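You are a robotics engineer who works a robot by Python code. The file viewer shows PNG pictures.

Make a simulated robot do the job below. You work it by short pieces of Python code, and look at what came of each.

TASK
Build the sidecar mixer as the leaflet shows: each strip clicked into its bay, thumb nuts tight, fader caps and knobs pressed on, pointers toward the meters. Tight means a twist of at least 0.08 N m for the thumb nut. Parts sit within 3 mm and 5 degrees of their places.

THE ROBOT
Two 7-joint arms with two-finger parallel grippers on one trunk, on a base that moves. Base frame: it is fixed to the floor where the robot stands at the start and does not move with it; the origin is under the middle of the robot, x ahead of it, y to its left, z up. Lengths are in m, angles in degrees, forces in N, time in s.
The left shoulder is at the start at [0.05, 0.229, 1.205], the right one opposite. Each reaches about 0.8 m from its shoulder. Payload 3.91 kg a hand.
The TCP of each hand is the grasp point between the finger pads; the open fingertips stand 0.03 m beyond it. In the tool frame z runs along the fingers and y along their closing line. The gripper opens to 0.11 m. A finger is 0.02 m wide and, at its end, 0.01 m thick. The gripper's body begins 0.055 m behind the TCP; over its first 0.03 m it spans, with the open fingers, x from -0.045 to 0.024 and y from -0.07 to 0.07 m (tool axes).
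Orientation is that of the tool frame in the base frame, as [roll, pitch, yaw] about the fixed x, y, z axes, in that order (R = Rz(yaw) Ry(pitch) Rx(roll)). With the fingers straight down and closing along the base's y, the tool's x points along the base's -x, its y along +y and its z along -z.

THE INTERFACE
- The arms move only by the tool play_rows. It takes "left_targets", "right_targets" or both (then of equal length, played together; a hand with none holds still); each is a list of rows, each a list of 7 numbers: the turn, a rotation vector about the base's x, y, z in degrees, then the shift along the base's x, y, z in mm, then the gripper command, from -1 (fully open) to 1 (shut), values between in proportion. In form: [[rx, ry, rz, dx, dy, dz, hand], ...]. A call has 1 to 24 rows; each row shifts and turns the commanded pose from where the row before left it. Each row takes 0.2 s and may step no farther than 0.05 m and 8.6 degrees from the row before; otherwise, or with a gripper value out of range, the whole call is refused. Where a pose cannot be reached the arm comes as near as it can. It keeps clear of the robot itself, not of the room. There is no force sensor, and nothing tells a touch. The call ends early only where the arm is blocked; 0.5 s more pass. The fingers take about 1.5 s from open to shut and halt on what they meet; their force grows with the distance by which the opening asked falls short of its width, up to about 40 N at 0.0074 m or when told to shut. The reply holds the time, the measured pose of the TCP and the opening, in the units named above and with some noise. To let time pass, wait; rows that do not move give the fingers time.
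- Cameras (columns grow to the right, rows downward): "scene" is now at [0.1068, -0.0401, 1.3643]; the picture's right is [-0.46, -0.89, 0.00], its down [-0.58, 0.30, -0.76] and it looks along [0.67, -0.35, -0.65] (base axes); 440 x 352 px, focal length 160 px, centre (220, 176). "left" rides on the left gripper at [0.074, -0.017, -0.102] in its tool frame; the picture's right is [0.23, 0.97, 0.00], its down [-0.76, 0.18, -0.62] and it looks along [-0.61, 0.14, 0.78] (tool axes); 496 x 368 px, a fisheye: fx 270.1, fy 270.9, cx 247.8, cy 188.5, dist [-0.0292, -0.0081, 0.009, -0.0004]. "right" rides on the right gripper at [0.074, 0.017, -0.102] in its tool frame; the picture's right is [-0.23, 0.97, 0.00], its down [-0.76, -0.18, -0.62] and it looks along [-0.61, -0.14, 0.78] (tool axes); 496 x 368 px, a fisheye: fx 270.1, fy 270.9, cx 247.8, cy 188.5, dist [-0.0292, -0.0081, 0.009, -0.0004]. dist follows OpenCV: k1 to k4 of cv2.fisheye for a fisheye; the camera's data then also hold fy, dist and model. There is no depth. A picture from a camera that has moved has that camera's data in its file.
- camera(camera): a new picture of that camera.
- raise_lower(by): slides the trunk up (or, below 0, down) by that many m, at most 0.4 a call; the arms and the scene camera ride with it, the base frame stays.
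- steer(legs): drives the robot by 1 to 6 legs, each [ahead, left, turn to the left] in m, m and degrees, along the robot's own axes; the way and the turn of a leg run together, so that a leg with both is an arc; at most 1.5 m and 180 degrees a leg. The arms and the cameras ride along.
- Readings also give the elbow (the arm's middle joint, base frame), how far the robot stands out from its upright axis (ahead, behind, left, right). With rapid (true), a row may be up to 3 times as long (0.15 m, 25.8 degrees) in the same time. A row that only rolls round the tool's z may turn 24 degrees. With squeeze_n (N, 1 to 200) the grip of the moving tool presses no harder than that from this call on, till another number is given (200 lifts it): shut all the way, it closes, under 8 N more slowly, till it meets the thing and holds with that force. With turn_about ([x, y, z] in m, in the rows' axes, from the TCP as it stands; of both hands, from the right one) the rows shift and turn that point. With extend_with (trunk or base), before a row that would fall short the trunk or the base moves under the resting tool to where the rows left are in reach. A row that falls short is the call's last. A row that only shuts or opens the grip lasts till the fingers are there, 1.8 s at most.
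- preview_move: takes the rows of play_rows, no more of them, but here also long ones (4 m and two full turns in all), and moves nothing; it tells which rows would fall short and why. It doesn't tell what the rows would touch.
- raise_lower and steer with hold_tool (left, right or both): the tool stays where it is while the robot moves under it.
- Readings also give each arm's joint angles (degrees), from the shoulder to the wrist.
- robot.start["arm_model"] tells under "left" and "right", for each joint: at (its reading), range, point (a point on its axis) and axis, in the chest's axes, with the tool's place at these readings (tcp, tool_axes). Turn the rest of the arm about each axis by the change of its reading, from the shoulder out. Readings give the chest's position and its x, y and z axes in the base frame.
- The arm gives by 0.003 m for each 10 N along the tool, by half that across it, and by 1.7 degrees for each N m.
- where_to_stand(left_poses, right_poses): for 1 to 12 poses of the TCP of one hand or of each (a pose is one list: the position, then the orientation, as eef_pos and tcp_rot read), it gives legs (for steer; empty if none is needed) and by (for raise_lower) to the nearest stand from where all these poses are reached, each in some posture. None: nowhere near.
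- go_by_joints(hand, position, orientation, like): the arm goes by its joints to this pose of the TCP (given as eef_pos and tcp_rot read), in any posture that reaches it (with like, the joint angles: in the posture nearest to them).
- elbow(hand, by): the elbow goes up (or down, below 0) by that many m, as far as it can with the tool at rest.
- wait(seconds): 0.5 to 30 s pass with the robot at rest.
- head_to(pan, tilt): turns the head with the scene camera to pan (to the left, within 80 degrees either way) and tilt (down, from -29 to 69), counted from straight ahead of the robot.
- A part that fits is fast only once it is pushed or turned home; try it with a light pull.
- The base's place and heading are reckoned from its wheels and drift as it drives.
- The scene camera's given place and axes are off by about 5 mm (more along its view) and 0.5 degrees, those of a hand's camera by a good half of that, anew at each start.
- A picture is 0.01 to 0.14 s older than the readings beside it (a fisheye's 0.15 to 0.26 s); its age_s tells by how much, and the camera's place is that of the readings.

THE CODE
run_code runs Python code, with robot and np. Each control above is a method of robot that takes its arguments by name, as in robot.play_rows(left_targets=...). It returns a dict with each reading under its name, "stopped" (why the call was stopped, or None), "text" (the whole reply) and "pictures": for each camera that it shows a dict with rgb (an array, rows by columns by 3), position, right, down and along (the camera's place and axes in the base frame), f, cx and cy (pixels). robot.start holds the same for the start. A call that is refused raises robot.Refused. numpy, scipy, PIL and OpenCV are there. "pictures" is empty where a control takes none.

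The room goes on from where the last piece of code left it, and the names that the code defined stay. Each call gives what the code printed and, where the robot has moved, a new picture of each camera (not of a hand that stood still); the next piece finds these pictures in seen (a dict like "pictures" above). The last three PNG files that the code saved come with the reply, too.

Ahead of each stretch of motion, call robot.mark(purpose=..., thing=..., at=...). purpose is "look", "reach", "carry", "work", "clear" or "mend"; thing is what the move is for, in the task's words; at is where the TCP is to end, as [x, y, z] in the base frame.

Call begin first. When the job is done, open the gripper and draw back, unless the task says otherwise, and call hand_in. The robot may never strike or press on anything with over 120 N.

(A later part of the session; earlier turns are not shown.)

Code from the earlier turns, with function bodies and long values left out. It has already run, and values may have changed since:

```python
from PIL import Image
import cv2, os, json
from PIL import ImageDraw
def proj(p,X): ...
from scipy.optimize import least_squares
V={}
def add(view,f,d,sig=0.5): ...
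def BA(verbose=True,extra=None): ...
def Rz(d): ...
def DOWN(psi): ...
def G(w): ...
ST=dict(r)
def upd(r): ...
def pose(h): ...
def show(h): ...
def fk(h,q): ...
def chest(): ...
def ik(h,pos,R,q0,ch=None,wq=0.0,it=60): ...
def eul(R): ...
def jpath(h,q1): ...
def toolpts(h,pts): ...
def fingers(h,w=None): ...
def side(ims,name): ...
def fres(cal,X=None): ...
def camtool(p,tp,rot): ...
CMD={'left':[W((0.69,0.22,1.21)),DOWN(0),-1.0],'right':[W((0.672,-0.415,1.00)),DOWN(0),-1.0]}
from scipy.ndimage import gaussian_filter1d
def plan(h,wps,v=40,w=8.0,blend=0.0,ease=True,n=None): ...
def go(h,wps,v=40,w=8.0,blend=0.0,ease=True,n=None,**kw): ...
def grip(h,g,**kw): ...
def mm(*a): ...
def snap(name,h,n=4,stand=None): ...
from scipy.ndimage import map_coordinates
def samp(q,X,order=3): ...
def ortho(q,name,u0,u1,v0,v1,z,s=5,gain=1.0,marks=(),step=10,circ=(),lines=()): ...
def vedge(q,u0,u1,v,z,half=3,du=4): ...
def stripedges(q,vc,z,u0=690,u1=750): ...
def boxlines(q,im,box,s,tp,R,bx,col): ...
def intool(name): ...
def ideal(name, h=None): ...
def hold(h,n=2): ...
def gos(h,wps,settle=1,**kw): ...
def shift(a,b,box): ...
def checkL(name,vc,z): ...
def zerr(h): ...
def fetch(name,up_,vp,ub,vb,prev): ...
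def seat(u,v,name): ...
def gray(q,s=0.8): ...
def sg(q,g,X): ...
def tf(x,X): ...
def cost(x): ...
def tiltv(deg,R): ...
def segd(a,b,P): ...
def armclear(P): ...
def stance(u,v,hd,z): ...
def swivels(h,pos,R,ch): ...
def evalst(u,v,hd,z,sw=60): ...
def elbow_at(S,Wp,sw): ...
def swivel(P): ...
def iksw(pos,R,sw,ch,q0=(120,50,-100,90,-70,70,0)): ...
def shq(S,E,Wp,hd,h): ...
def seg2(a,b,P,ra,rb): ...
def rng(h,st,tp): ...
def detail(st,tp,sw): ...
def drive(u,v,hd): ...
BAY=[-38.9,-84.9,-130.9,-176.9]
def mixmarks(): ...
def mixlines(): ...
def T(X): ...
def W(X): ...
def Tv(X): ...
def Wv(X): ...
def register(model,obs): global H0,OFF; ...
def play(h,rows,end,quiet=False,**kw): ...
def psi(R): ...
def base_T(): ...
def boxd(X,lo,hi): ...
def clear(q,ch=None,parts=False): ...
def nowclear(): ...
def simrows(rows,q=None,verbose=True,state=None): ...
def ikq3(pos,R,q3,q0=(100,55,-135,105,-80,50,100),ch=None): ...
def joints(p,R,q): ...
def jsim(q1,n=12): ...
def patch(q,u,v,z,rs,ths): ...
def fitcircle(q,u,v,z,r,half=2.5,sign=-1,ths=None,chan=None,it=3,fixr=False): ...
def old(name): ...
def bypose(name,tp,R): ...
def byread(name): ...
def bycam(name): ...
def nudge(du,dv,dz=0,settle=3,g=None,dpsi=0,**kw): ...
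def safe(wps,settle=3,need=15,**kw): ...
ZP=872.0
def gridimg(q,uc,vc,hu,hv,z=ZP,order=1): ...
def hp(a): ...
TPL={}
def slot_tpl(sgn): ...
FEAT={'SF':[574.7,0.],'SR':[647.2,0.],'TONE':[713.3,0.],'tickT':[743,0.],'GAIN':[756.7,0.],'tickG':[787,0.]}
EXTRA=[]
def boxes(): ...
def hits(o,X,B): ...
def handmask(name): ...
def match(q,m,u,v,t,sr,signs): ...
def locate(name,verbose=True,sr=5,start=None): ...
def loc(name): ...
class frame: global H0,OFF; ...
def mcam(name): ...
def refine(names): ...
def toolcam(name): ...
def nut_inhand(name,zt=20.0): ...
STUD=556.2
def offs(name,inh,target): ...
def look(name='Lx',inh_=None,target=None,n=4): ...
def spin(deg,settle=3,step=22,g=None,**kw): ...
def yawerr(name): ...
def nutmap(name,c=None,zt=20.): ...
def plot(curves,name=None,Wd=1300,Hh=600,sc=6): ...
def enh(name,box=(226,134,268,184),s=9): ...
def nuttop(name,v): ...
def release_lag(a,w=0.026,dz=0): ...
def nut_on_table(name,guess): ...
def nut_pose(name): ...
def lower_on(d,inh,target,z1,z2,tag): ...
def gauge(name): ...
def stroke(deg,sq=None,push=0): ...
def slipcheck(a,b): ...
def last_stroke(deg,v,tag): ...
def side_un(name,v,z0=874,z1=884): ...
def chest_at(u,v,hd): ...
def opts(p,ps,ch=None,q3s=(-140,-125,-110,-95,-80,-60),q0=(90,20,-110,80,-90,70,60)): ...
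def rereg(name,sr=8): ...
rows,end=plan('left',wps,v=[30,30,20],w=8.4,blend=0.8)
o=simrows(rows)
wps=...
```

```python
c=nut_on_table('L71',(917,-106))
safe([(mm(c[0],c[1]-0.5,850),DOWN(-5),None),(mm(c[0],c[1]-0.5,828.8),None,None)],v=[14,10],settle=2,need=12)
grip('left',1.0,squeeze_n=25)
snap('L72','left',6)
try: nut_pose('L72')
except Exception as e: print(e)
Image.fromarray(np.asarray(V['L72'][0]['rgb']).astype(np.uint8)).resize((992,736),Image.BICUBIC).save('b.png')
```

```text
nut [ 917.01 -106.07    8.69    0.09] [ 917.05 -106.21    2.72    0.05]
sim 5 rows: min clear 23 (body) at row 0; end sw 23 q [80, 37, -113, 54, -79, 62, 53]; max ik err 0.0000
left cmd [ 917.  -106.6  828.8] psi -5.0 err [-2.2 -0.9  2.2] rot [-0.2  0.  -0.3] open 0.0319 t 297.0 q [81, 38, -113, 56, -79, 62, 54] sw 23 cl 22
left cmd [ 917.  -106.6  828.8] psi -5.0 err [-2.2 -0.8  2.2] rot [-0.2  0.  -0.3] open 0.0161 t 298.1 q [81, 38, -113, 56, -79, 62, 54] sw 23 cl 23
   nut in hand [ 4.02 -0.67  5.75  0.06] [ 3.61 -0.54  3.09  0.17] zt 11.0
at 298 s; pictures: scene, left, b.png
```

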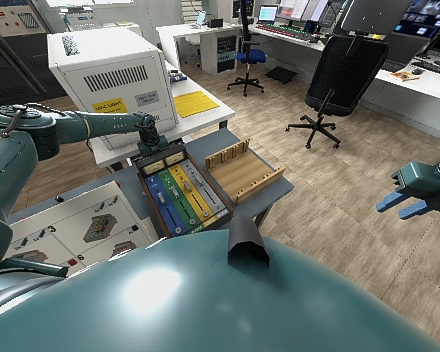

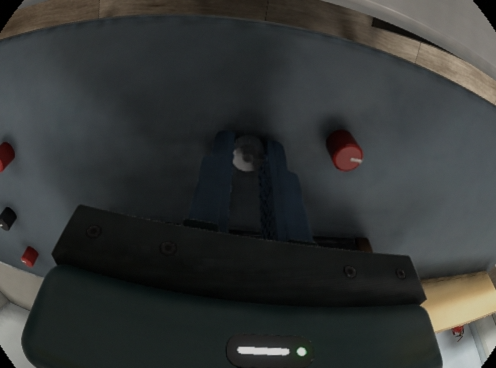

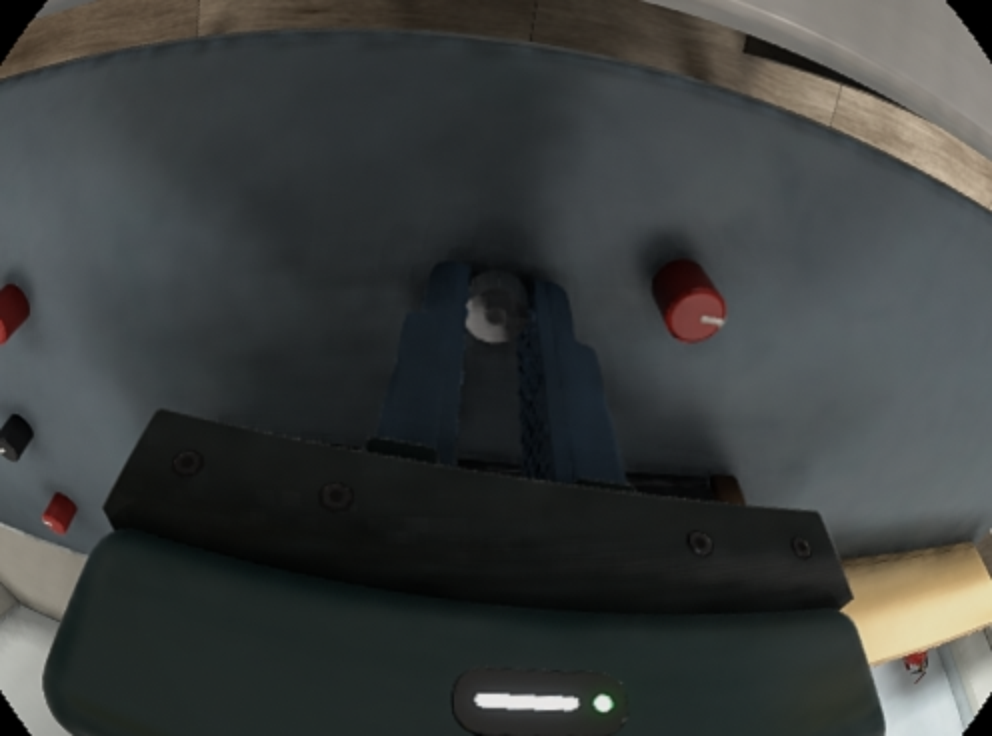

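```python
robot.mark(purpose='carry',thing='thumb nut',at=W(mm(556.2,BAY[3],907)).tolist())
wps=[(mm(917,-107,900),DOWN(-4),None),(mm(905,-110,980),DOWN(0),None),(mm(790,-135,992),DOWN(8),None),(mm(580,-174,955),DOWN(23),None),(mm(556.5,BAY[3],923.5),DOWN(25),None)]
safe(wps,v=[28,35,40,40,16],blend=0.8,settle=3,need=12)
snap('L73','left',8); locate('L73'); inh=nut_pose('L73'); print(inh, offs('L73',inh,(STUD,BAY[3])))
side([enh('L73',s=12)],'a.png')
```

```text
sim 17 rows: min clear 24 (body) at row 0; end sw 18 q [97, 21, -115, 116, -94, 67, 161]; max ik err 0.0000
left cmd [ 556.5 -176.9  923.5] psi 25.0 err [ 0.  -1.7  0.9] rot [-0.2  0.1 -0.1] open 0.0161 t 302.2 q [97, 22, -115, 116, -94, 67, 161] sw 18 cl 103
L73 n 4 rms 0.20 tcp [ 557.62 -174.64  921.05] vs cmd [ 1.12  2.26 -2.45] rot vs cmd [-0.24  0.14  0.12]
   nut in hand [ 1.81 -0.04  8.6   0.13] [ 1.96 -0.18  2.67  0.05] zt 18.9
[np.float64(1.8837296267312618), np.float64(0.11211341644425005), np.float64(31.8739201477606)] [ -3.09676919  -2.82316453 889.16604545]
at 302 s; pictures: scene, left, a.png
```

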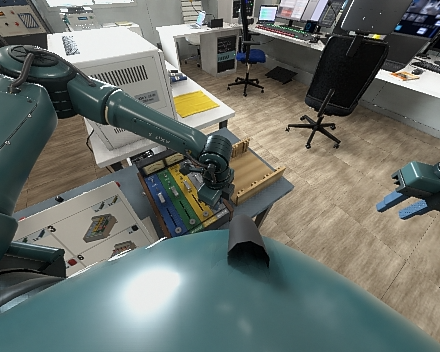

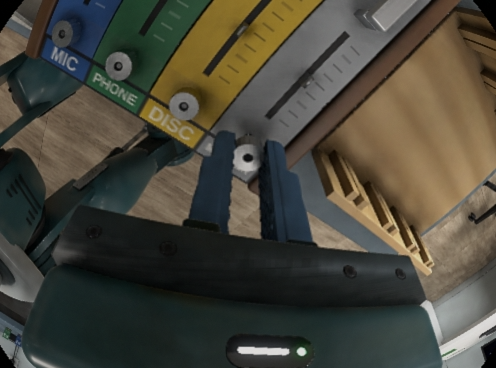

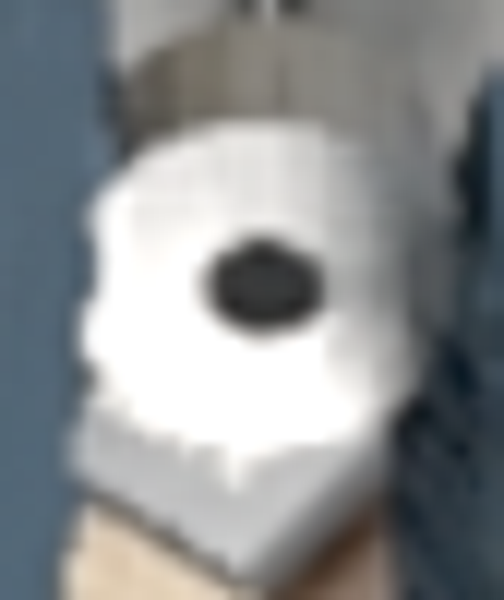

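```python
d=offs('L73',inh,(STUD,BAY[3]))
ok=lower_on(d,inh,(STUD,BAY[3]),880,873.0,'L74'); print(ok)
off=CMD['left'][1].apply([inh[0]/1e3,inh[1]/1e3,0])
try: print(robot.preview_move(left_targets=[[0,0,-23.4,0,0,0,1]]*3,turn_about=off.tolist())['text'])
except Exception as e: print('EXC',e)
```

```text
left cmd [ 553.4 -179.7  914.3] psi 25.0 err [ 1.5 -1.1  3.8] rot [-0.2  0.  -0.2] open 0.0161 t 303.9 q [96, 21, -115, 115, -95, 67, 161] sw 18 cl 101
L74 n 4 rms 0.25 tcp [ 555.84 -177.24  915.13] vs cmd [2.44 2.48 0.8 ] rot vs cmd [-0.31  0.    0.04]
   offset to target [ -1.39  -0.18 883.26]
blocked
False
every row is in reach
at 304 s; pictures: scene, left
```

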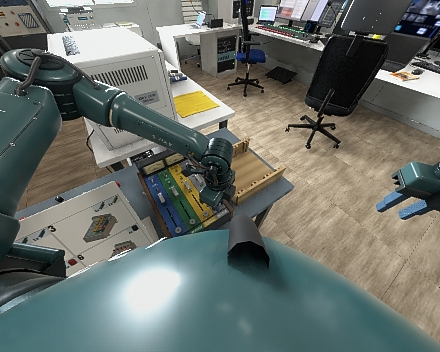

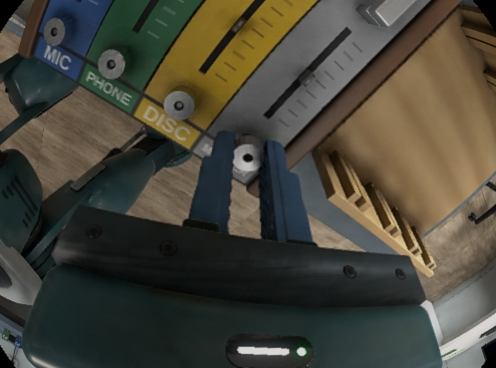

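```python
nudge(-1.5,-0.2,0,settle=3)
d=look('L75',inh,(STUD,BAY[3]))
```

```text
left cmd [ 551.9 -179.9  914.3] psi 25.0 err [ 0.4 -1.6  1.7] rot [-0.1  0.  -0.1] open 0.0161 t 304.8 q [96, 20, -115, 115, -95, 66, 162] sw 18 cl 100
L75 n 4 rms 0.22 tcp [ 553.5  -177.88  912.98] vs cmd [ 1.6   2.04 -1.35] rot vs cmd [-0.22  0.04  0.12]
   offset to target [  0.96   0.4  881.1 ]
at 305 s; pictures: scene
```

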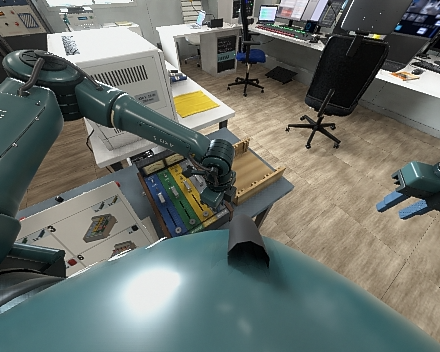

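```python
nudge(0.7,0.3,-7.5,settle=1)
robot.mark(purpose='work',thing='thumb nut',at=W(mm(556.2,BAY[3],907)).tolist())
def spin_about(deg,off,settle=3,step=23.5):
    n=int(np.ceil(abs(deg)/step)); g=CMD['left'][2]; rows=[[0,0,deg/n,0,0,0,g]]*n+[[0,0,0,0,0,0,g]]*settle
    o=simrows(rows); assert min(x[0] for x in o)>8 and max(x[3] for x in o)<1e-3
    return play('left',rows,[CMD['left'][0]+off-Rz(deg).apply(off),Rz(deg)*CMD['left'][1],g],turn_about=off.tolist())
AX=T(CMD['left'][0]+off)*1e3; print('axis (cmd)',AX)
spin_about(-329,off)
look('L76',n=8); print(nuttop('L76',BAY[3]),gauge('L76'))
side([enh('L76',s=12)],'a.png')
```

```text
left cmd [ 552.6 -179.6  906.8] psi 25.0 err [ 0.2 -3.3  2.6] rot [-0.3  0.1 -0.1] open 0.0161 t 305.5 q [95, 20, -116, 115, -96, 66, 162] sw 18 cl 96
axis (cmd) [ 554.35785082 -178.92867525  906.83395455]
sim 17 rows: min clear 97 (fore) at row 0; end sw 27 q [102, 17, -123, 115, -92, 58, -167]; max ik err 0.0000
left cmd [ 553.2 -180.4  906.8] psi 56.0 err [-0.3 -2.3  1.8] rot [-0.2  0.1 -0.4] open 0.0161 t 309.0 q [100, 17, -122, 114, -93, 59, -167] sw 26 cl 105
Traceback (most recent call last):
  File "code109", line 9, in <module>
    look('L76',n=8); print(nuttop('L76',BAY[3]),gauge('L76'))
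    ~~~~^^^^^^^^^^^
  File "code60", line 5, in look
    snap(name,'left',n); locate(name,sr=5)
                         ~~~~~~^^^^^^^^^^^
  File "code57", line 61, in locate
    X=W(np.array([(FEAT[t][0],BAY[i]+FEAT[t][1],ZP) for t,i,_,_ in O])/1e3); uv=np.array([o[2] for o in O])
  File "code49", line 4, in W
    def W(X): return Rz(H0).apply(np.asarray(X,float))+OFF
                     ~~~~~~~~~~~~^^^^^^^^^^^^^^^^^^^^^
ValueError: Expected input of shape (3,) or (P, 3), got (0,).
at 309 s; pictures: scene, left
```

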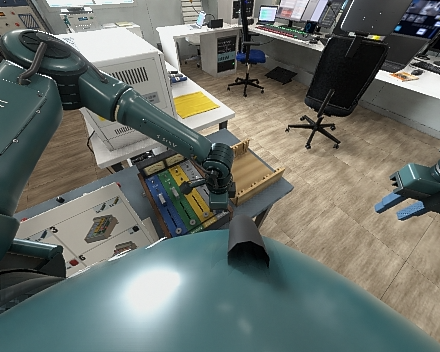

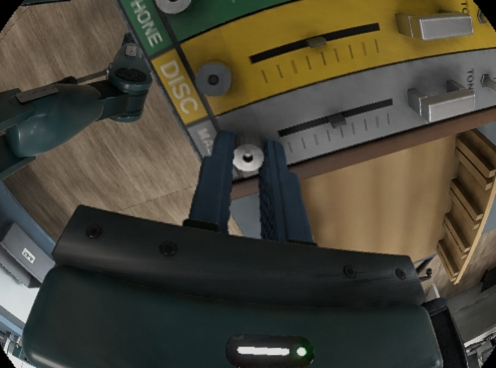

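```python
BIAS=np.array([1.5,4.0,-2.5])
def look(name='Lx',inh_=None,target=None,n=4):
    snap(name,'left',n); t0,R0=V[name][0]['read']
    locate(name,sr=5,start=(t0+Wv(BIAS/1e3),R0))
    if inh_ is not None:
        d=offs(name,inh_,target); print('   offset to target',d.round(2)); return d
look('L76',n=8); print(nuttop('L76',BAY[3]),gauge('L76')); print(nut_pose('L76'))
side([enh('L76',s=12)],'a.png')
```

```text
L76 n 3 rms 0.04 tcp [ 554.74 -178.22  906.44] vs cmd [ 1.53  2.21 -0.4 ] rot vs cmd [-0.18  0.11  0.15]
(np.float64(887.63), [-0.26, 0.1], np.float64(8.6)) (4.08, 7, 160)
   nut in hand [ 1.81 -0.23  8.6   0.06] [ 1.9  -0.18  2.73  0.1 ] zt 19.0
[np.float64(1.855545240158411), np.float64(0.2031622092057478), np.float64(31.987126572441877)]
at 309 s; pictures: a.png
```

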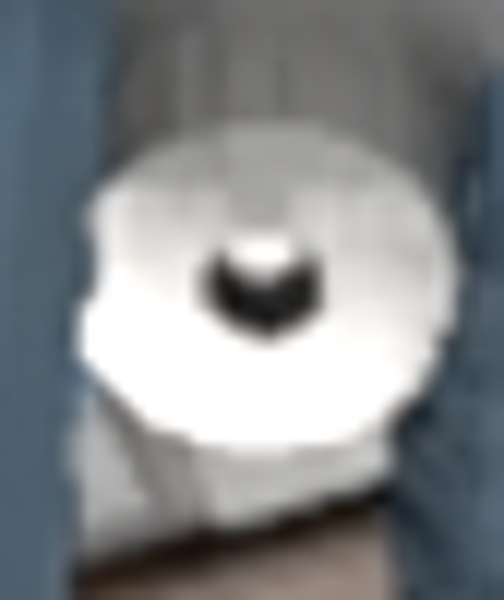

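```python
g=G(0.026)
grip('left',g,quiet=True)
nudge(1.25,1.4,0,settle=0,dpsi=7.5,quiet=True)
spin(329-7.5,settle=0,step=23.5,quiet=True)
grip('left',1.0,quiet=True); assert ST['left_opening']>0.0145
spin(-329,step=23.5)
look('L77_0',n=8); print(nuttop('L77_0',BAY[3]),gauge('L77_0')); nut_pose('L77_0')
for k in (1,2):
    stroke(329)
    look('L77_%d'%k,n=8); print(nuttop('L77_%d'%k,BAY[3]),gauge('L77_%d'%k))
side([enh('L77_%d'%k,s=10) for k in range(3)],'a.png')
```

```text
left cmd [ 554.5 -179.   906.8] psi 56.0 err [-0.5 -1.4 -1.6] rot [-0.1 -0.  -0.6] open 0.0161 t 317.8 q [100, 17, -122, 114, -93, 59, -167] sw 25 cl 102
L77_0 n 3 rms 0.05 tcp [ 555.72 -176.67  903.67] vs cmd [ 1.26  2.36 -3.17] rot vs cmd [-0.16 -0.03 -0.35]
(np.float64(886.94), [-0.37, 0.15], np.float64(8.57)) (2.7, 11, 134)
   nut in hand [-0.71 -0.25  8.65  0.07] [-0.54 -0.33  2.72  0.06] zt 17.9
left cmd [ 554.5 -179.   906.8] psi 56.0 err [-0.4  0.3  0.1] rot [-0.1 -0.   0. ] open 0.0162 t 326.5 q [100, 17, -123, 114, -93, 59, -167] sw 26 cl 103
L77_1 n 3 rms 0.01 tcp [ 556.17 -175.99  904.46] vs cmd [ 1.71  3.04 -2.37] rot vs cmd [-0.14 -0.03  0.1 ]
(np.float64(886.39), [-0.33, 0.13], np.float64(8.63)) (2.52, 1, 172)
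left cmd [ 554.5 -179.   906.8] psi 56.0 err [ 0.9 -0.1 -0.7] rot [-0.1  0.1 -0.4] open 0.0163 t 335.4 q [101, 17, -123, 114, -93, 59, -167] sw 26 cl 102
L77_2 n 3 rms 0.03 tcp [ 556.36 -175.76  904.23] vs cmd [ 1.9   3.27 -2.61] rot vs cmd [-0.1   0.05 -0.17]
(np.float64(885.57), [-0.31, 0.13], np.float64(8.61)) (2.08, 15, 178)
at 335 s; pictures: scene, a.png
```

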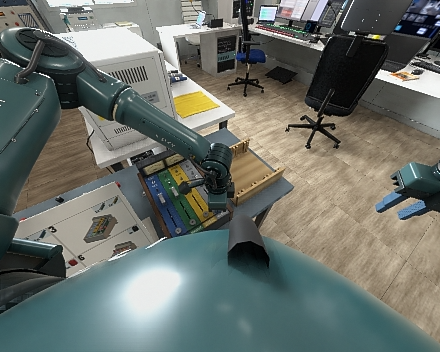

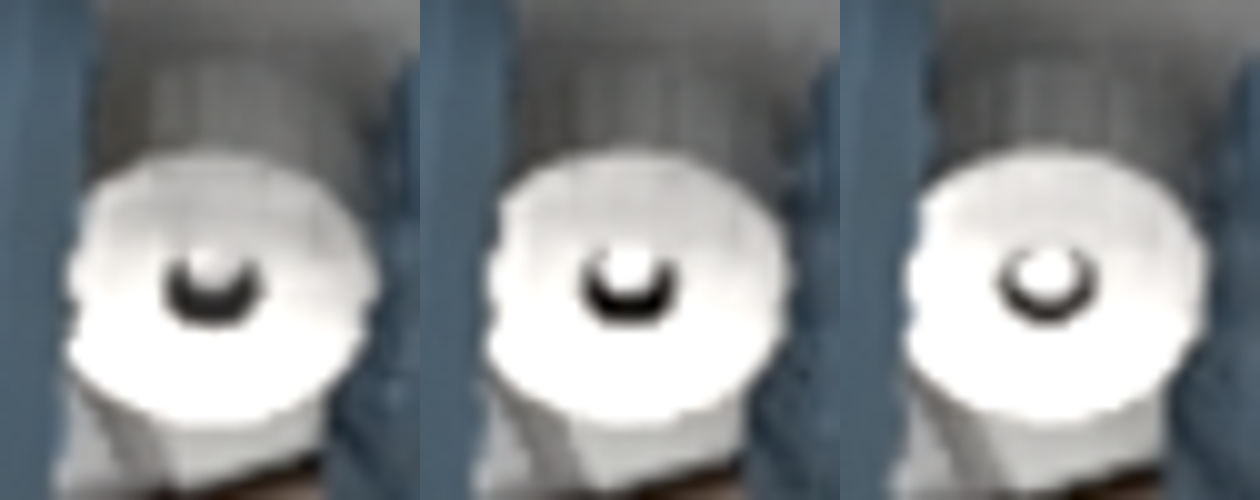

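```python
grip('left',G(0.026),quiet=True)
spin(329,settle=0,step=23.5,quiet=True)
grip('left',1.0,quiet=True); assert ST['left_opening']>0.0145
spin(-282,settle=0,step=23.5,quiet=True)
spin(-40,step=20,squeeze_n=40); look('L78a',n=12); print(nuttop('L78a',BAY[3]),gauge('L78a'))
spin(-7); look('L78b',n=12); print(nuttop('L78b',BAY[3]),gauge('L78b')); slipcheck('L78a','L78b')
def side_un(name,v,ps=56,z0=874,z1=884):
    q=loc(name)
    th=np.radians(np.arange(ps-70,ps+70,0.25)); zs=np.arange(z1,z0,-0.05)
    Z,TH=np.meshgrid(zs,th,indexing='ij'); X=np.stack([STUD-0.3+8.65*np.cos(TH),v+.13+8.65*np.sin(TH),Z],-1)
    return samp(q,W(X.reshape(-1,3)/1e3).reshape(X.shape))
ims=[]
for n in ('L77_2','L78a','L78b'):
    g=side_un(n,BAY[3]).mean(-1); g=g-gaussian_filter1d(g,30,axis=1); ims.append(np.clip(128+g*14,0,255).astype(np.uint8))
Image.fromarray(np.vstack(ims)).resize((1120,800)).save('b.png')
```

```text
left cmd [ 554.5 -179.   906.8] psi 63.0 err [ 0.1  0.1 -0.3] rot [ 0.  -0.  -0.1] open 0.0157 t 344.3 q [101, 17, -122, 115, -93, 59, -160] sw 26 cl 104
L78a n 3 rms 0.05 tcp [ 556.44 -175.18  905.11] vs cmd [ 1.98  3.84 -1.72] rot vs cmd [-0.02 -0.    0.16]
(np.float64(885.21), [-0.32, 0.09], np.float64(8.59)) (1.94, 14, 139)
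left cmd [ 554.5 -179.   906.8] psi 56.0 err [ 0.1 -0.  -0.3] rot [-0.1 -0.1 -0.2] open 0.0158 t 345.2 q [101, 17, -122, 115, -93, 59, -167] sw 26 cl 102
L78b n 3 rms 0.04 tcp [ 556.59 -175.36  904.88] vs cmd [ 2.13  3.67 -1.95] rot vs cmd [-0.07 -0.08  0.18]
(np.float64(885.03), [-0.31, 0.12], np.float64(8.61)) (2.12, 19, 166)
   knurl shift 5.0 deg (corr 0.73; corr at 0: 0.04)
at 345 s; pictures: scene, a.png, b.png
```

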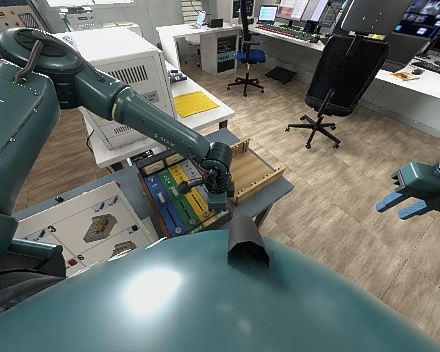

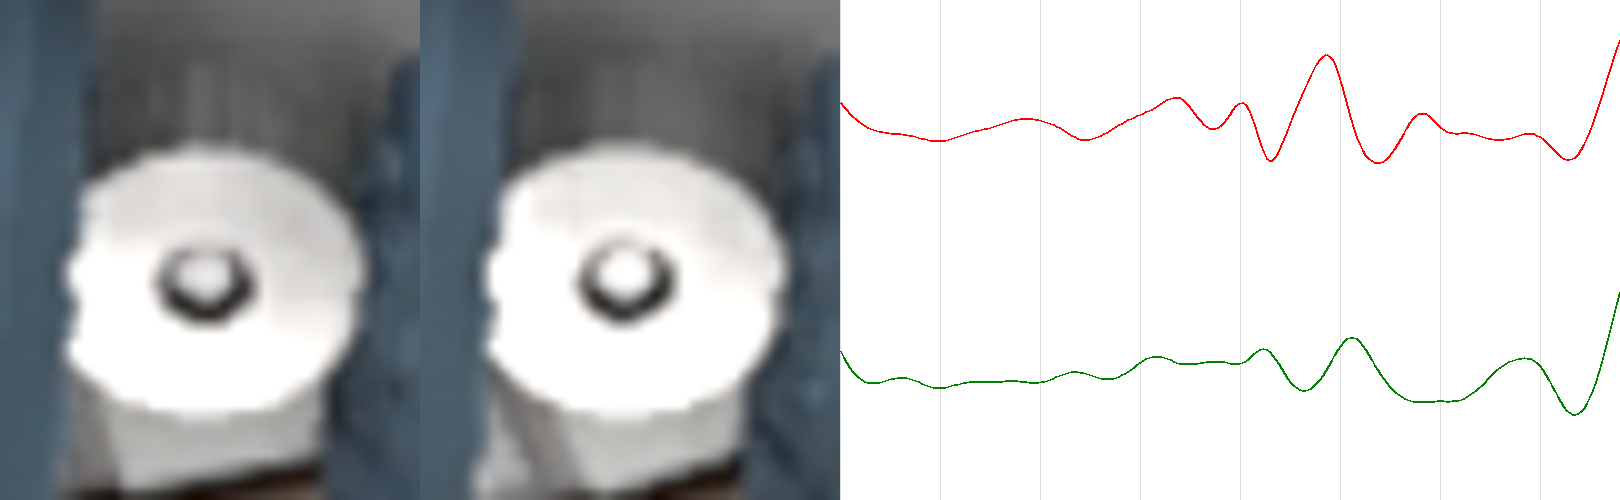

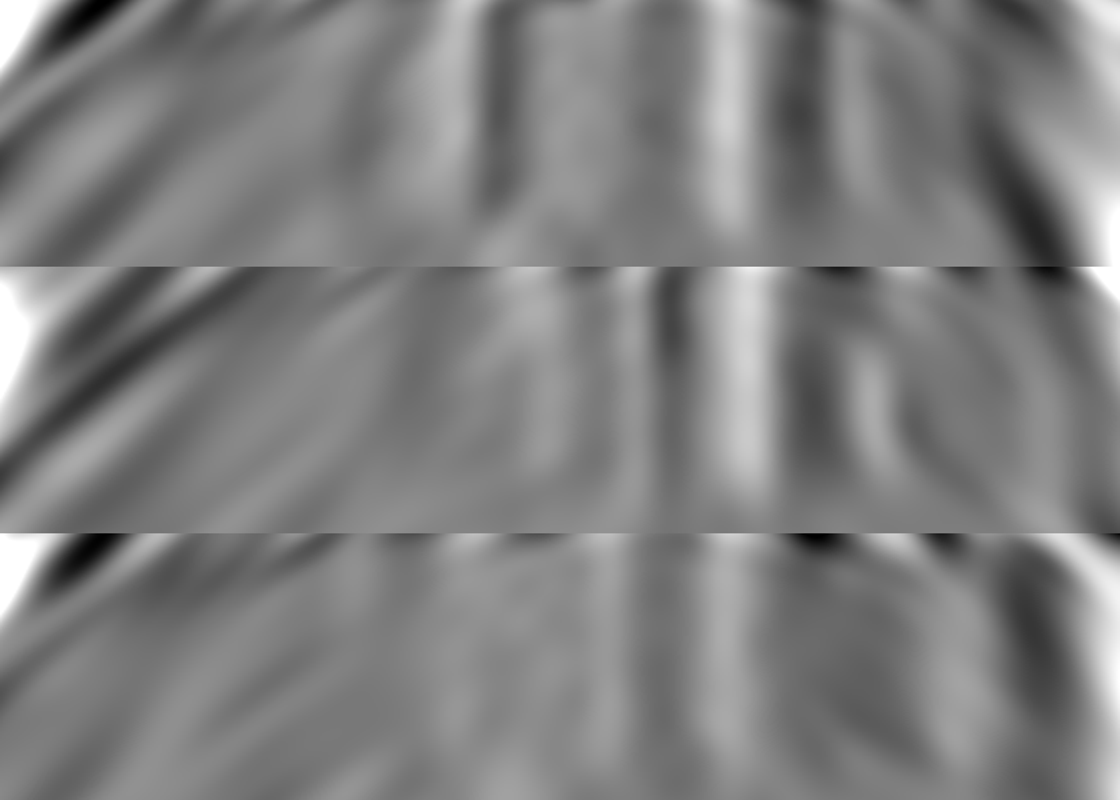

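```python
EXTRA.append(((STUD-9,BAY[3]-9,872),(STUD+9,BAY[3]+9,886)))
ims=[]
for n in ('L71','L72'):
    q=ideal(n); print(n,T(q['position'])*1e3)
    for z in (812,815,818):
        cc=fitcircle(q,927+(z-809.5)*0.38,-159.5+(z-809.5)*0.32,z,8.3,half=2.5,sign=-1,chan=(1,-.3,-.3),it=4); print(z,cc.round(2))
    ims.append(ortho(q,None,905,950,-180,-135,815,s=14,step=5,gain=1.6))
side(ims,'a.png')
side([enh('L71',(298,90,348,140),12),enh('L72',(320,124,370,174),12)],'b.png')
```

```text
L71 [ 995.17208359 -105.16697448  976.49342412]
812 [ 927.5  -159.64    8.65    0.2 ]
815 [ 928.73 -158.64    8.5     0.19]
818 [ 929.95 -157.64    8.34    0.19]
L72 [994.63392369 -96.93727905 933.29342412]
812 [ 929.18 -161.17    8.76    0.18]
815 [ 930.79 -159.6     8.55    0.19]
818 [ 932.4  -158.01    8.34    0.19]
at 345 s; pictures: a.png, b.png
```

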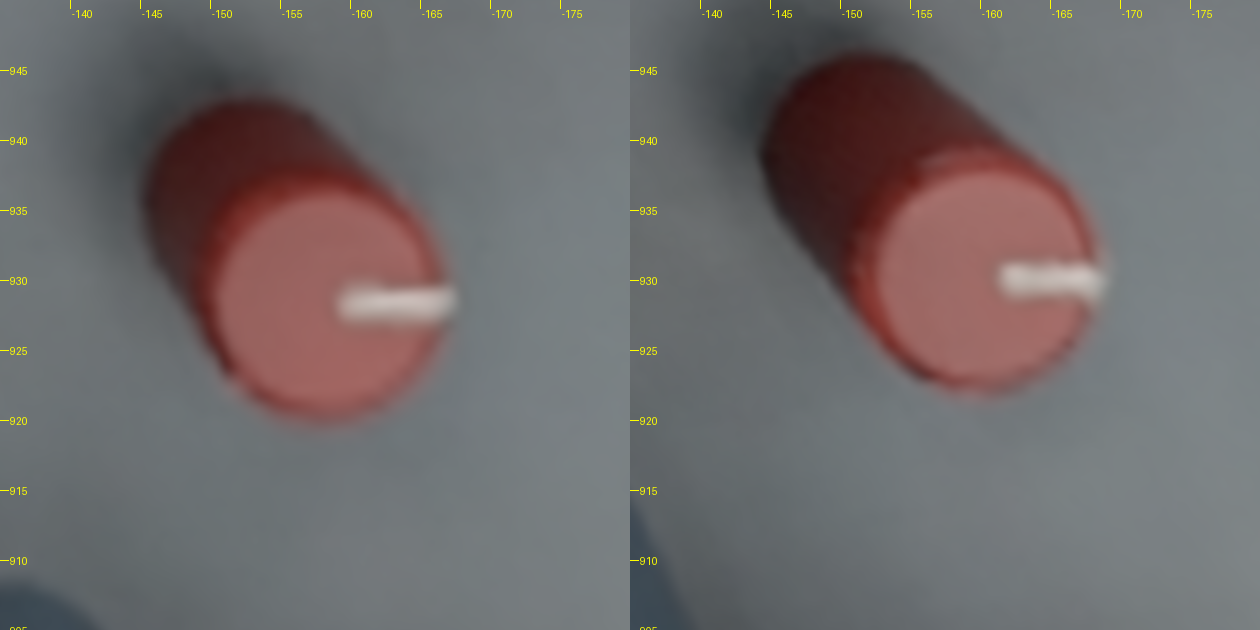

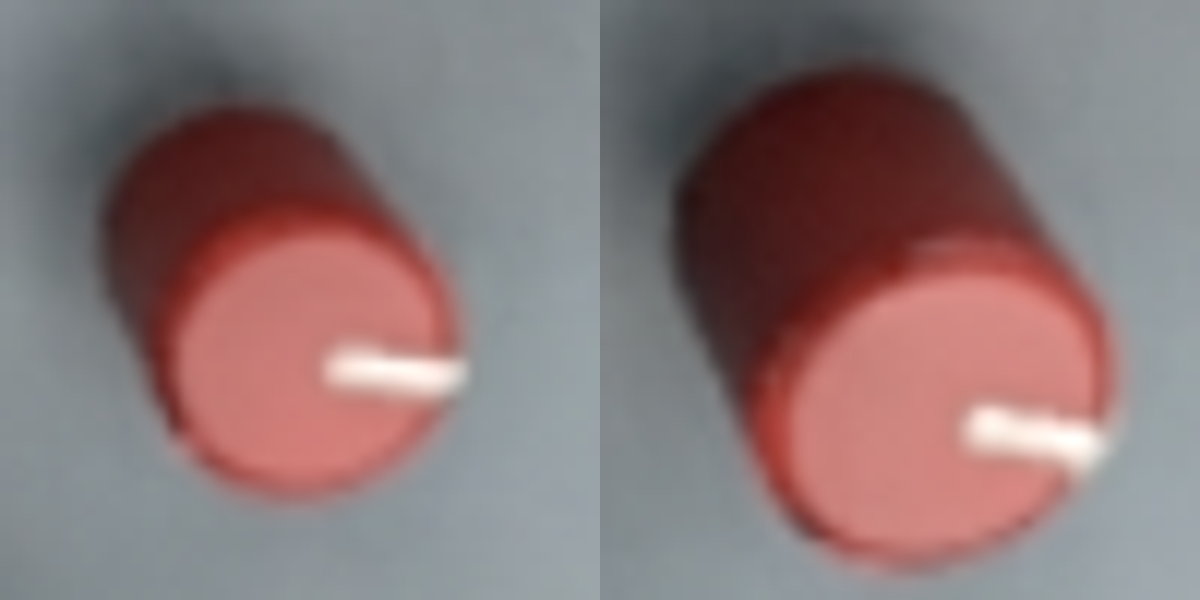

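```python
def pointer(q,u,v,z,r0=3.0,r1=7.0):
    """direction of the white line about the centre (u,v), and from the line's own axis"""
    ths=np.radians(np.arange(0,360,1.)); rs=np.arange(r0,r1,0.25); a=patch(q,u,v,z,rs,ths)[...,1:].mean(-1)
    pr=gaussian_filter1d(a.mean(0),3,mode='wrap'); t0=ths[np.argmax(pr)]
    S=np.arange(2.6,7.01,0.2); Tt=np.arange(-2.6,2.61,0.05); e=np.array([np.cos(t0),np.sin(t0)]); n=np.array([-e[1],e[0]])
    P=np.array([u,v])+S[:,None,None]*e+Tt[None,:,None]*n; X=np.concatenate([P,np.full(P.shape[:2]+(1,),z)],-1)
    b=samp(q,W(X.reshape(-1,3)/1e3).reshape(X.shape))[...,1:].mean(-1); lo=np.median(np.c_[b[:,:10],b[:,-10:]],1)[:,None]
    w=np.clip((b-lo)/(b.max(1,keepdims=True)-lo)-0.3,0,None); t=(w*Tt).sum(1)/w.sum(1)
    a1=np.degrees(t0+np.arctan((t*S).sum()/(S*S).sum())); a2=np.degrees(t0+np.arctan(np.polyfit(S,t,1)[0]))
    return (a1+180)%360-180,(a2+180)%360-180
for n,g,zt in (('L71',(928.7,-158.4),797.6),('L72',(930.5,-160),797.6)):
    q=ideal(n); C=T(q['position'])*1e3; az=np.degrees(np.arctan2(C[1]-g[1],C[0]-g[0]))
    top=fitcircle(q,*g,815,7.8,half=1.5,sign=-1,chan=(0,.5,.5),it=4); print(n,'top',top.round(2),pointer(q,*top[:2],815))
    bot=fitcircle(q,g[0]-1,g[1]-1,zt,8.9,half=2.5,sign=-1,chan=(1,-.5,-.5),ths=az+np.arange(-80,81,4.),it=5); print('   foot',bot.round(2))
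    d=C[:2]-top[:2]; s=((bot[:2]-top[:2])@d)/(d@d); z=815+s*(C[2]-815); print('   top z',z,'height',z-zt,'r top',top[2]*(1-s),'resid',(top[:2]+s*d-bot[:2]).round(2))
```

```text
L71 top [ 928.63 -158.09    7.35    0.12] (np.float64(-93.39187188817556), np.float64(-90.53208212407787))
   foot [ 929.02 -158.02    8.39    0.06]
   top z 815.665188132541 height 18.065188132540925 r top 7.318259264743965 resid [-0.12  0.15]
L72 top [ 930.37 -160.11    7.31    0.06] (np.float64(-93.20000871007034), np.float64(-89.78591248061963))
   foot [ 930.8  -159.89    8.31    0.07]
   top z 815.6020110304506 height 18.002011030450603 r top 7.2757690747095625 resid [-0.11  0.11]
at 345 s; pictures: none, as the robot has not moved
```

```python
for dz in (0.3,0.6,0.9): print(dz,[np.round(pointer(ideal(n),*(np.array(cc)+(T(ideal(n)['position'])[:2]*1e3-cc)*dz/(T(ideal(n)['position'])[2]*1e3-815.6)*0),815.6+dz),1) for n,cc in (('L71',(928.9,-157.9)),('L72',(930.7,-159.8)))])
M0=handmask('L78b')
def vis(p,ps):
    q=bypose('L78b',W(mm(*p)),DOWN(ps)); out=[]
    for i,v in enumerate(BAY):
        for t,(u,dv) in FEAT.items():
            tp,hu,hv=TPL[t]; C=np.array([(u+a*hu*.9,v+dv+b*hv*.9,ZP) for a in(-1,0,1) for b in(-1,-.5,0,.5,1)]); uv=proj(q,W(C/1e3)).round().astype(int)
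            if (uv<0).any() or (uv[:,0]>495).any() or (uv[:,1]>367).any() or M0[uv[:,1],uv[:,0]].any(): continue
            if hits(T(q['position'])*1e3,C,boxes()): continue
            out.append((t,i))
    return out
for nm,u in (('g',773.4),('t',730.),('f',609.)):
    for i,v in enumerate(BAY):
        print(nm,i+1,' '.join('%d:%d'%(ps,len(vis((u,v,925),ps))) for ps in range(-180,180,30)))
```

```text
0.3 [array([-92.3, -90.7]), array([-91.5, -89.9])]
0.6 [array([-90.9, -90.8]), array([-89.8, -90.2])]
0.9 [array([-89.6, -90.9]), array([-88.1, -90.6])]
g 1 -180:13 -150:7 -120:7 -90:8 -60:12 -30:6 0:4 30:4 60:2 90:7 120:9 150:16
g 2 -180:12 -150:9 -120:9 -90:9 -60:9 -30:4 0:4 30:6 60:7 90:11 120:10 150:14
g 3 -180:13 -150:12 -120:11 -90:8 -60:6 -30:4 0:4 30:9 60:9 90:10 120:6 150:12
g 4 -180:15 -150:14 -120:9 -90:3 -60:2 -30:3 0:6 30:11 60:9 90:8 120:5 150:13
t 1 -180:8 -150:10 -120:5 -90:9 -60:14 -30:16 0:13 30:12 60:5 90:4 120:8 150:10
t 2 -180:7 -150:11 -120:7 -90:11 -60:14 -30:14 0:12 30:13 60:10 90:8 120:9 150:9
t 3 -180:9 -150:11 -120:9 -90:10 -60:14 -30:14 0:12 30:13 60:10 90:7 120:8 150:7
t 4 -180:12 -150:11 -120:6 -90:5 -60:9 -30:14 0:12 30:12 60:9 90:5 120:8 150:8
f 1 -180:7 -150:7 -120:7 -90:7 -60:6 -30:7 0:7 30:14 60:15 90:4 120:3 150:5
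f 2 -180:6 -150:6 -120:8 -90:11 -60:9 -30:6 0:4 30:12 60:15 90:7 120:6 150:6
f 3 -180:6 -150:5 -120:6 -90:10 -60:13 -30:8 0:3 30:9 60:12 90:9 120:7 150:6
f 4 -180:6 -150:4 -120:3 -90:7 -60:14 -30:9 0:5 30:6 60:8 90:8 120:8 150:7
at 345 s; pictures: none, as the robot has not moved
```

```python
robot.mark(purpose='clear',thing='thumb nut',at=W(mm(558,-178,940)).tolist())
grip('left',G(0.032),quiet=True)
safe([(mm(556,-179,935),DOWN(-288),None)],v=15,w=8.4,settle=0,ease=False,quiet=True)
robot.mark(purpose='reach',thing='red knob',at=W(mm(929,-158,833)).tolist())
wps=[(mm(660,-175,980),DOWN(-230),None),(mm(830,-165,992),DOWN(-150),None),(mm(912,-160,982),DOWN(-112),None),(mm(928,-158.5,930),DOWN(-85),None),(mm(928.5,-158.5,872),DOWN(-70),None)]
safe(wps,v=[30,30,30,25,20],w=8.5,blend=0.8,need=15)
KZ=815.0
def knob_fit(q,u,v,z,red=True,verbose=True):
    ch=(0,.5,.5); ths=np.arange(0,360,5.)
    t=fitcircle(q,u,v,z,7.3,half=2.5,sign=-1,chan=ch,ths=ths,it=4); t=fitcircle(q,*t[:2],z,7.3,half=1.2,sign=-1,chan=ch,ths=ths)
    C=T(q['position'])*1e3; p=pointer(q,*t[:2],z+0.6)
    if verbose: print('   knob top',t.round(2),'pointer',np.round(p,1))
    return t,p
snap('L80','left',6); q=ideal('L80'); t,p=knob_fit(q,928.7,-158.3,KZ)
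ortho(q,'a.png',900,960,-190,-130,KZ,s=12,step=5,gain=1.5,circ=[t[:3]])
```

```text
sim 2 rows: min clear 107 (cam) at row 0; end sw 25 q [104, 19, -120, 116, -89, 62, -152]; max ik err 0.0000
sim 28 rows: min clear 21 (body) at row 27; end sw 39 q [89, 25, -131, 43, -58, 63, -17]; max ik err 0.0000
left cmd [ 928.5 -158.5  872. ] psi -70.0 err [ 1.6 -0.6  2.1] rot [-0.1  0.3 -0.2] open 0.0319 t 353.5 q [87, 26, -124, 42, -63, 65, -17] sw 33 cl 21
   knob top [ 929.19 -160.5     7.19    0.13] pointer [-92.5 -91.5]
at 354 s; pictures: scene, left, a.png
```

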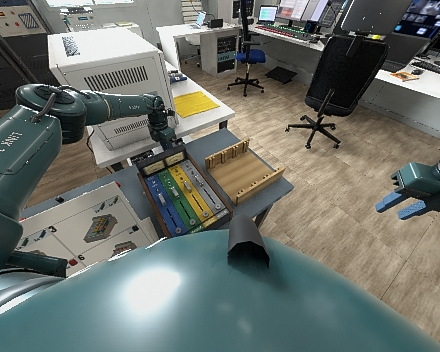

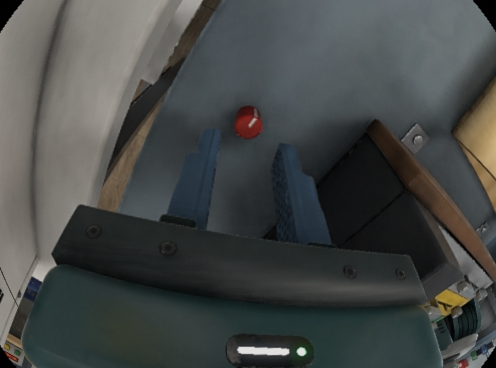

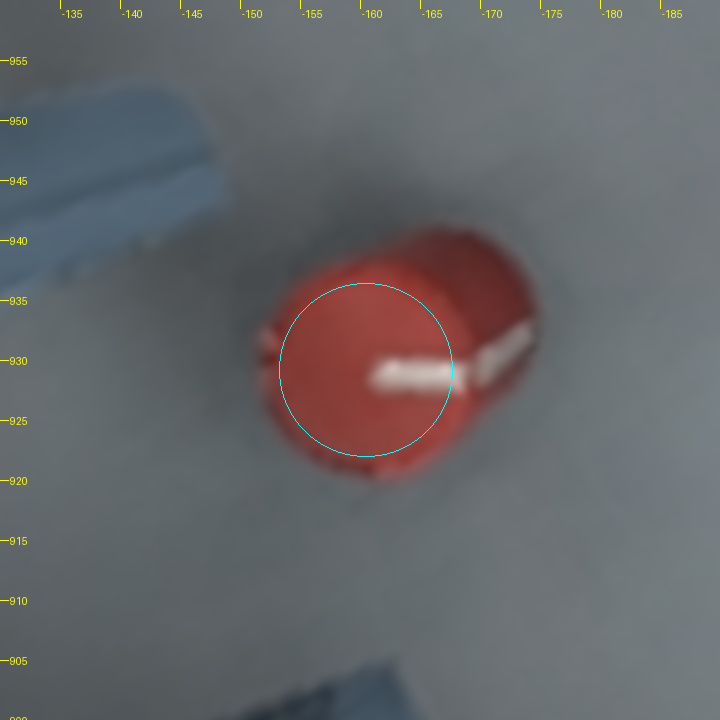

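```python
safe([(mm(929.0,-160.4,852),None,None),(mm(929.0,-160.4,833),None,None)],v=[14,10],settle=2,need=12)
snap('L81a','left',6)
grip('left',1.0,squeeze_n=30)
snap('L81','left',6)
side([enh('L81a',(222,120,274,184),10),enh('L81',(222,120,274,184),10)],'a.png')
```

```text
sim 5 rows: min clear 21 (body) at row 0; end sw 34 q [81, 22, -124, 34, -62, 63, -20]; max ik err 0.0000
left cmd [ 929.  -160.4  833. ] psi -70.0 err [-0.3  0.2  1.4] rot [-0.1  0.3 -0.3] open 0.0319 t 355.0 q [81, 22, -123, 34, -63, 64, -20] sw 33 cl 21
left cmd [ 929.  -160.4  833. ] psi -70.0 err [-0.3  0.3  1.3] rot [-0.1  0.3 -0.3] open 0.0166 t 356.2 q [81, 22, -123, 34, -63, 64, -20] sw 33 cl 21
at 356 s; pictures: scene, left, a.png
```

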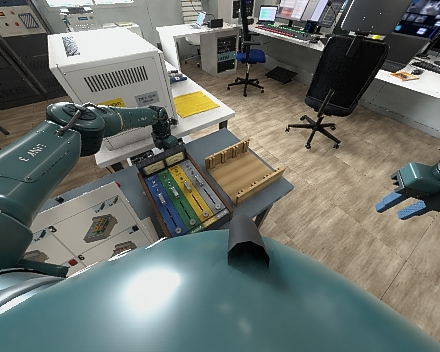

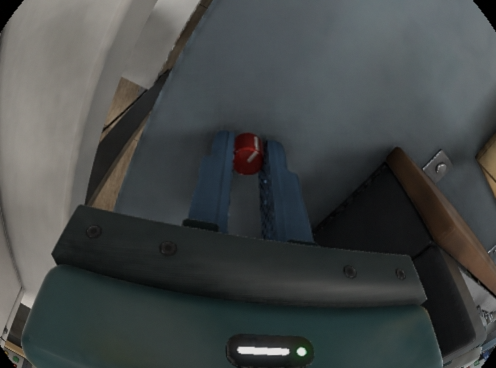

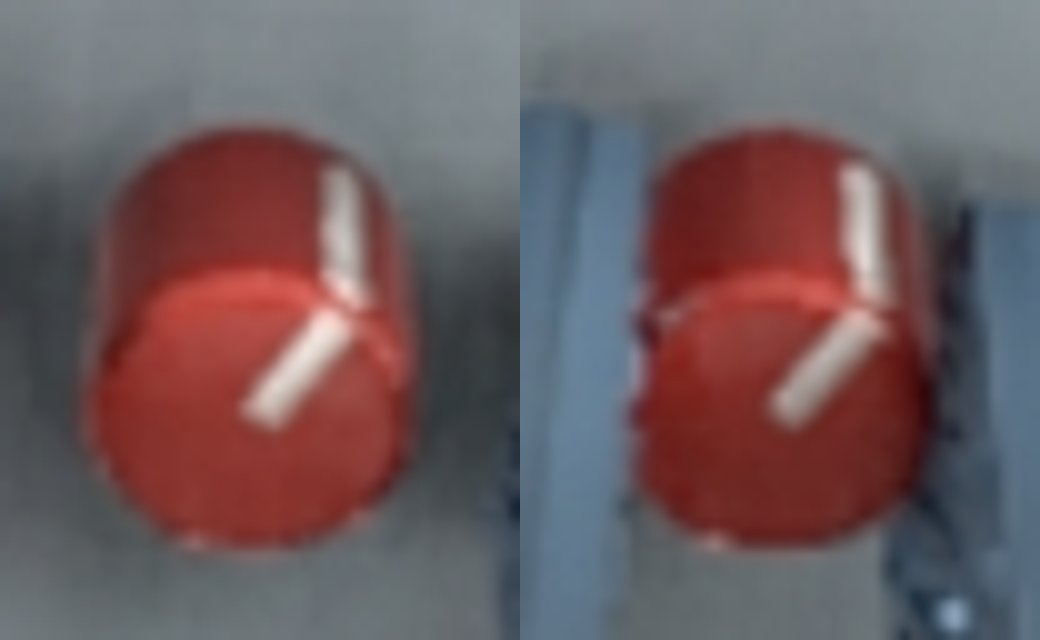

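```python
KR,KH,KC=8.6,18.0,1.2
TH=np.radians(np.arange(0,360,2.))
def knob_pts(x,dims):
    R,H,C=dims; P=[np.c_[x[0]+r*np.cos(TH),x[1]+r*np.sin(TH),np.full(len(TH),x[2]+z)] for r,z in((R,0.3),(R,H-C),(R-C,H))]
    return np.vstack(P)
def hull_samples(uv,step=1.0):
    h=cv2.convexHull(uv.astype(np.float32),clockwise=False)[:,0].astype(float); h=np.vstack([h,h[:1]])
    L=np.r_[0,np.cumsum(np.linalg.norm(np.diff(h,axis=0),axis=1))]; s=np.arange(0,L[-1],step)
    P=np.c_[np.interp(s,L,h[:,0]),np.interp(s,L,h[:,1])]; t=np.roll(P,-1,0)-np.roll(P,1,0); n=np.c_[t[:,1],-t[:,0]]; n/=np.linalg.norm(n,axis=1)[:,None]
    n*=np.sign(((P-P.mean(0))*n).sum(1))[:,None]; return P,n
def sil_edges(q,uv,sig,half):
    P,n=hull_samples(uv); ts=np.arange(-half,half+.01,0.1); X=P[:,None]+ts[None,:,None]*n[:,None]
    a=map_coordinates(sig,[X[...,1],X[...,0]],order=3,mode='nearest'); g=-gaussian_filter1d(a,5,axis=1,order=1,mode='nearest')
    i=np.argmax(g,1); return P+ts[i][:,None]*n,n,g.max(1)*10
def sigof(q,kind):
    a=np.asarray(q['rgb'],float)
    return {'red':a[...,0]-0.5*(a[...,1]+a[...,2]),'dark':-np.log(a.mean(-1)+8)*50,'nog':-np.log(0.5*(a[...,1]+a[...,2])+8)*50,'light':np.log(a[...,0]+8)*50}[kind]
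def sil_fit(q,x0,kind,dims=None,free=(0,1,2),keep=None,prior=None,pts=knob_pts,half=3.0,verbose=True,draw=False):
    dims=dims or (KR,KH,KC); x=np.r_[np.array(x0,float),dims]; sig=sigof(q,kind); free=list(free); k=len(x0)
    for hf in (half,half,2.0,1.5,1.5):
        E,n,w=sil_edges(q,proj(q,W(pts(x[:k],x[k:])/1e3)),sig,hf)
        if keep is not None: m=keep(E,n); E,n,w=E[m],n[m],w[m]
        w=np.clip(w/np.median(w),0,1.2)
        def res(y):
            z=x.copy(); z[free]=y; uv=proj(q,W(pts(z[:k],z[k:])/1e3)); r=w*((E*n).sum(1)-(n@uv.T).max(1))
            return np.r_[r,[(z[i]-m_)/s_ for i,m_,s_ in prior]] if prior else r
        s=least_squares(res,x[free],loss='cauchy',f_scale=0.3); x[free]=s.x
    if verbose: print('   sil',x.round(2),'res %.2f n %d'%(np.median(np.abs(s.fun)),len(E)))
    if draw:
        uv=proj(q,W(pts(x[:k],x[k:])/1e3)); c=uv.mean(0).astype(int); S=10; box=(c[0]-30,c[1]-30,c[0]+30,c[1]+30)
        a=np.asarray(q['rgb'],float); im=Image.fromarray(np.clip((a/200)**0.7*255,0,255).astype(np.uint8)).crop(box).resize((60*S,60*S),Image.BICUBIC); D=ImageDraw.Draw(im)
        f=lambda p:((p[0]-box[0]+.5)*S,(p[1]-box[1]+.5)*S)
        P,_=hull_samples(uv); D.line([f(p) for p in P],fill=(0,255,255))
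        for e in E: x_,y_=f(e); D.ellipse([x_-1,y_-1,x_+1,y_+1],fill=(255,255,0))
        return x,im
    return x
ims=[]
for kind in('red','nog'):
    print(kind)
    for n,g in (('L71',(929,-158,797.6)),('L72',(930.7,-159.9,797.6)),('L80',(929.2,-160.5,797.6)),('L81a',(929.2,-160.5,797.6))):
        x,im=sil_fit(ideal(n),g,kind,free=(0,1,3,4),draw=True)
        if n in('L72','L81a'): ims.append(im.resize((450,450)))
side(ims,'a.png')
```

```text
red
   sil [ 928.86 -158.08  797.6     8.65   19.39    1.2 ] res 0.09 n 97
   sil [ 930.61 -159.95  797.6     8.61   18.71    1.2 ] res 0.11 n 122
   sil [ 928.96 -160.59  797.6     8.93   17.46    1.2 ] res 0.10 n 97
   sil [ 929.06 -160.66  797.6     8.75   18.67    1.2 ] res 0.12 n 123
nog
   sil [ 928.71 -158.07  797.6     8.63   19.2     1.2 ] res 0.10 n 97
   sil [ 930.51 -159.95  797.6     8.59   18.63    1.2 ] res 0.11 n 121
   sil [ 929.17 -160.76  797.6     8.56   19.26    1.2 ] res 0.12 n 97
   sil [ 929.12 -161.04  797.6     8.32   19.77    1.2 ] res 0.24 n 121
at 356 s; pictures: a.png
```

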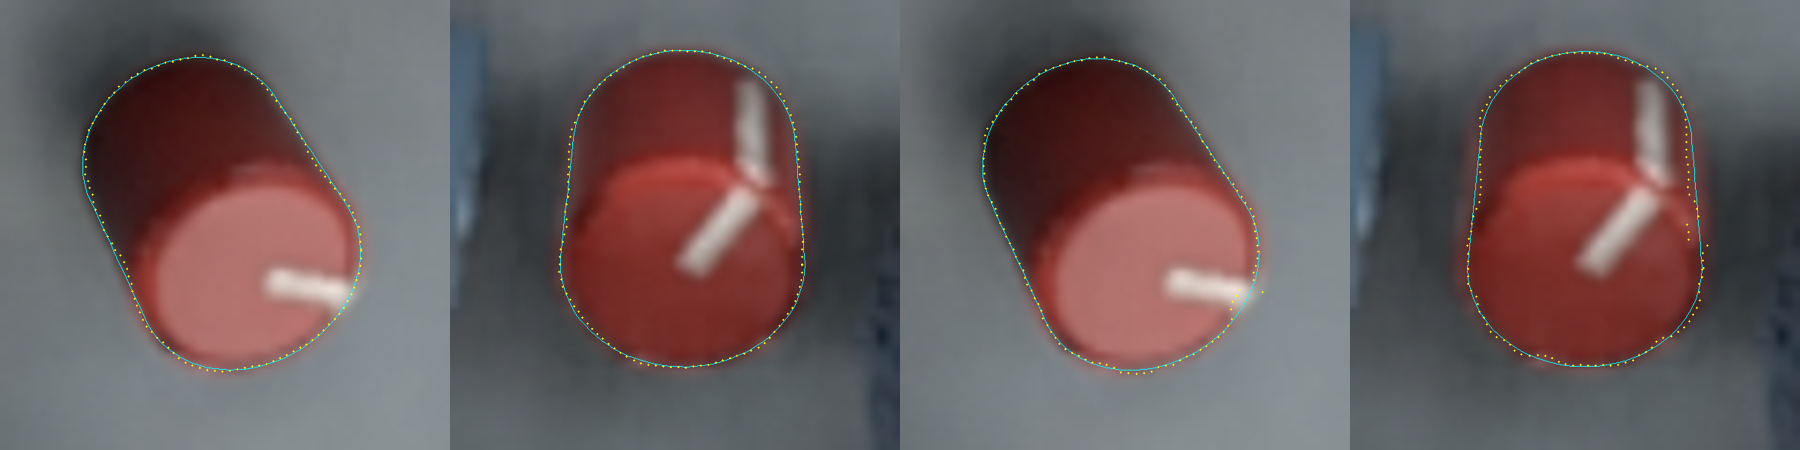

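```python
KR,KH=8.7,18.7
UP=np.array([0.,-1.])
def knob_inhand(name,z0=35.4,kind='red',draw=False,x0=0.):
    q=toolcam(name); e=proj(q,W(mm(0,0,-36)))-proj(q,W(mm(0,0,-18))); e/=np.linalg.norm(e)
    r=sil_fit(q,(x0,-0.2,-z0),kind,free=(0,1),keep=lambda E,n:np.abs(n@e)>0.55,draw=draw); x=r[0] if draw else r
    p=pointer(q,x[0],x[1],-z0+18.6); print('   pointer in hand',np.round(p,1))
    out=([x[0],-x[1],z0],0.5*(p[0]+p[1]))
    return (*out,r[1]) if draw else out
print(knob_inhand('L81a')); inh,pa=knob_inhand('L81'); print(inh,pa)
ps=-pa; print('place psi',ps)
robot.mark(purpose='carry',thing='red knob',at=W(mm(773.4,BAY[3],910)).tolist())
wps=[(mm(929,-160,900),DOWN(-62),None),(mm(915,-163,985),DOWN(-38),None),(mm(800,-176,995),DOWN(ps-18),None),(mm(773,-178,965),DOWN(ps-3),None),(mm(772.6,-178.3,928),DOWN(ps),None)]
rows,end=plan('left',wps,v=[25,30,30,25,15],blend=0.8); o=simrows(rows); print([(round(x[0]),x[1],int(x[4][6])) for x in o])
```

```text
sil [  0.3   -0.17 -35.4    8.7   18.7    1.2 ] res 0.11 n 62
   pointer in hand [-19.9 -22.1]
([np.float64(0.30156672593678996), np.float64(0.16845769670097382), 35.4], np.float64(-20.99618445203089))
   sil [  0.26  -0.26 -35.4    8.7   18.7    1.2 ] res 0.11 n 62
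   pointer in hand [-20.7 -23.3]
[np.float64(0.26487959981438386), np.float64(0.2557036686686854), 35.4] -21.999022722045936
place psi 21.999022722045936
sim 17 rows: min clear 16 (fing) at row 13; end sw 42 q [111, 26, -140, 88, -65, 53, 109]; max ik err 0.0000
[(21, 'body', -17), (21, 'body', -12), (26, 'body', -8), (44, 'fing', 0), (42, 'fing', 9), (40, 'fing', 18), (37, 'fing', 28), (30, 'fing', 40), (30, 'fing', 52), (31, 'fing', 63), (33, 'fing', 75), (31, 'fing', 86), (21, 'fing', 96), (16, 'fing', 105), (17, 'fing', 107), (17, 'fing', 108), (17, 'fing', 109)]
at 356 s; pictures: none, as the robot has not moved
```

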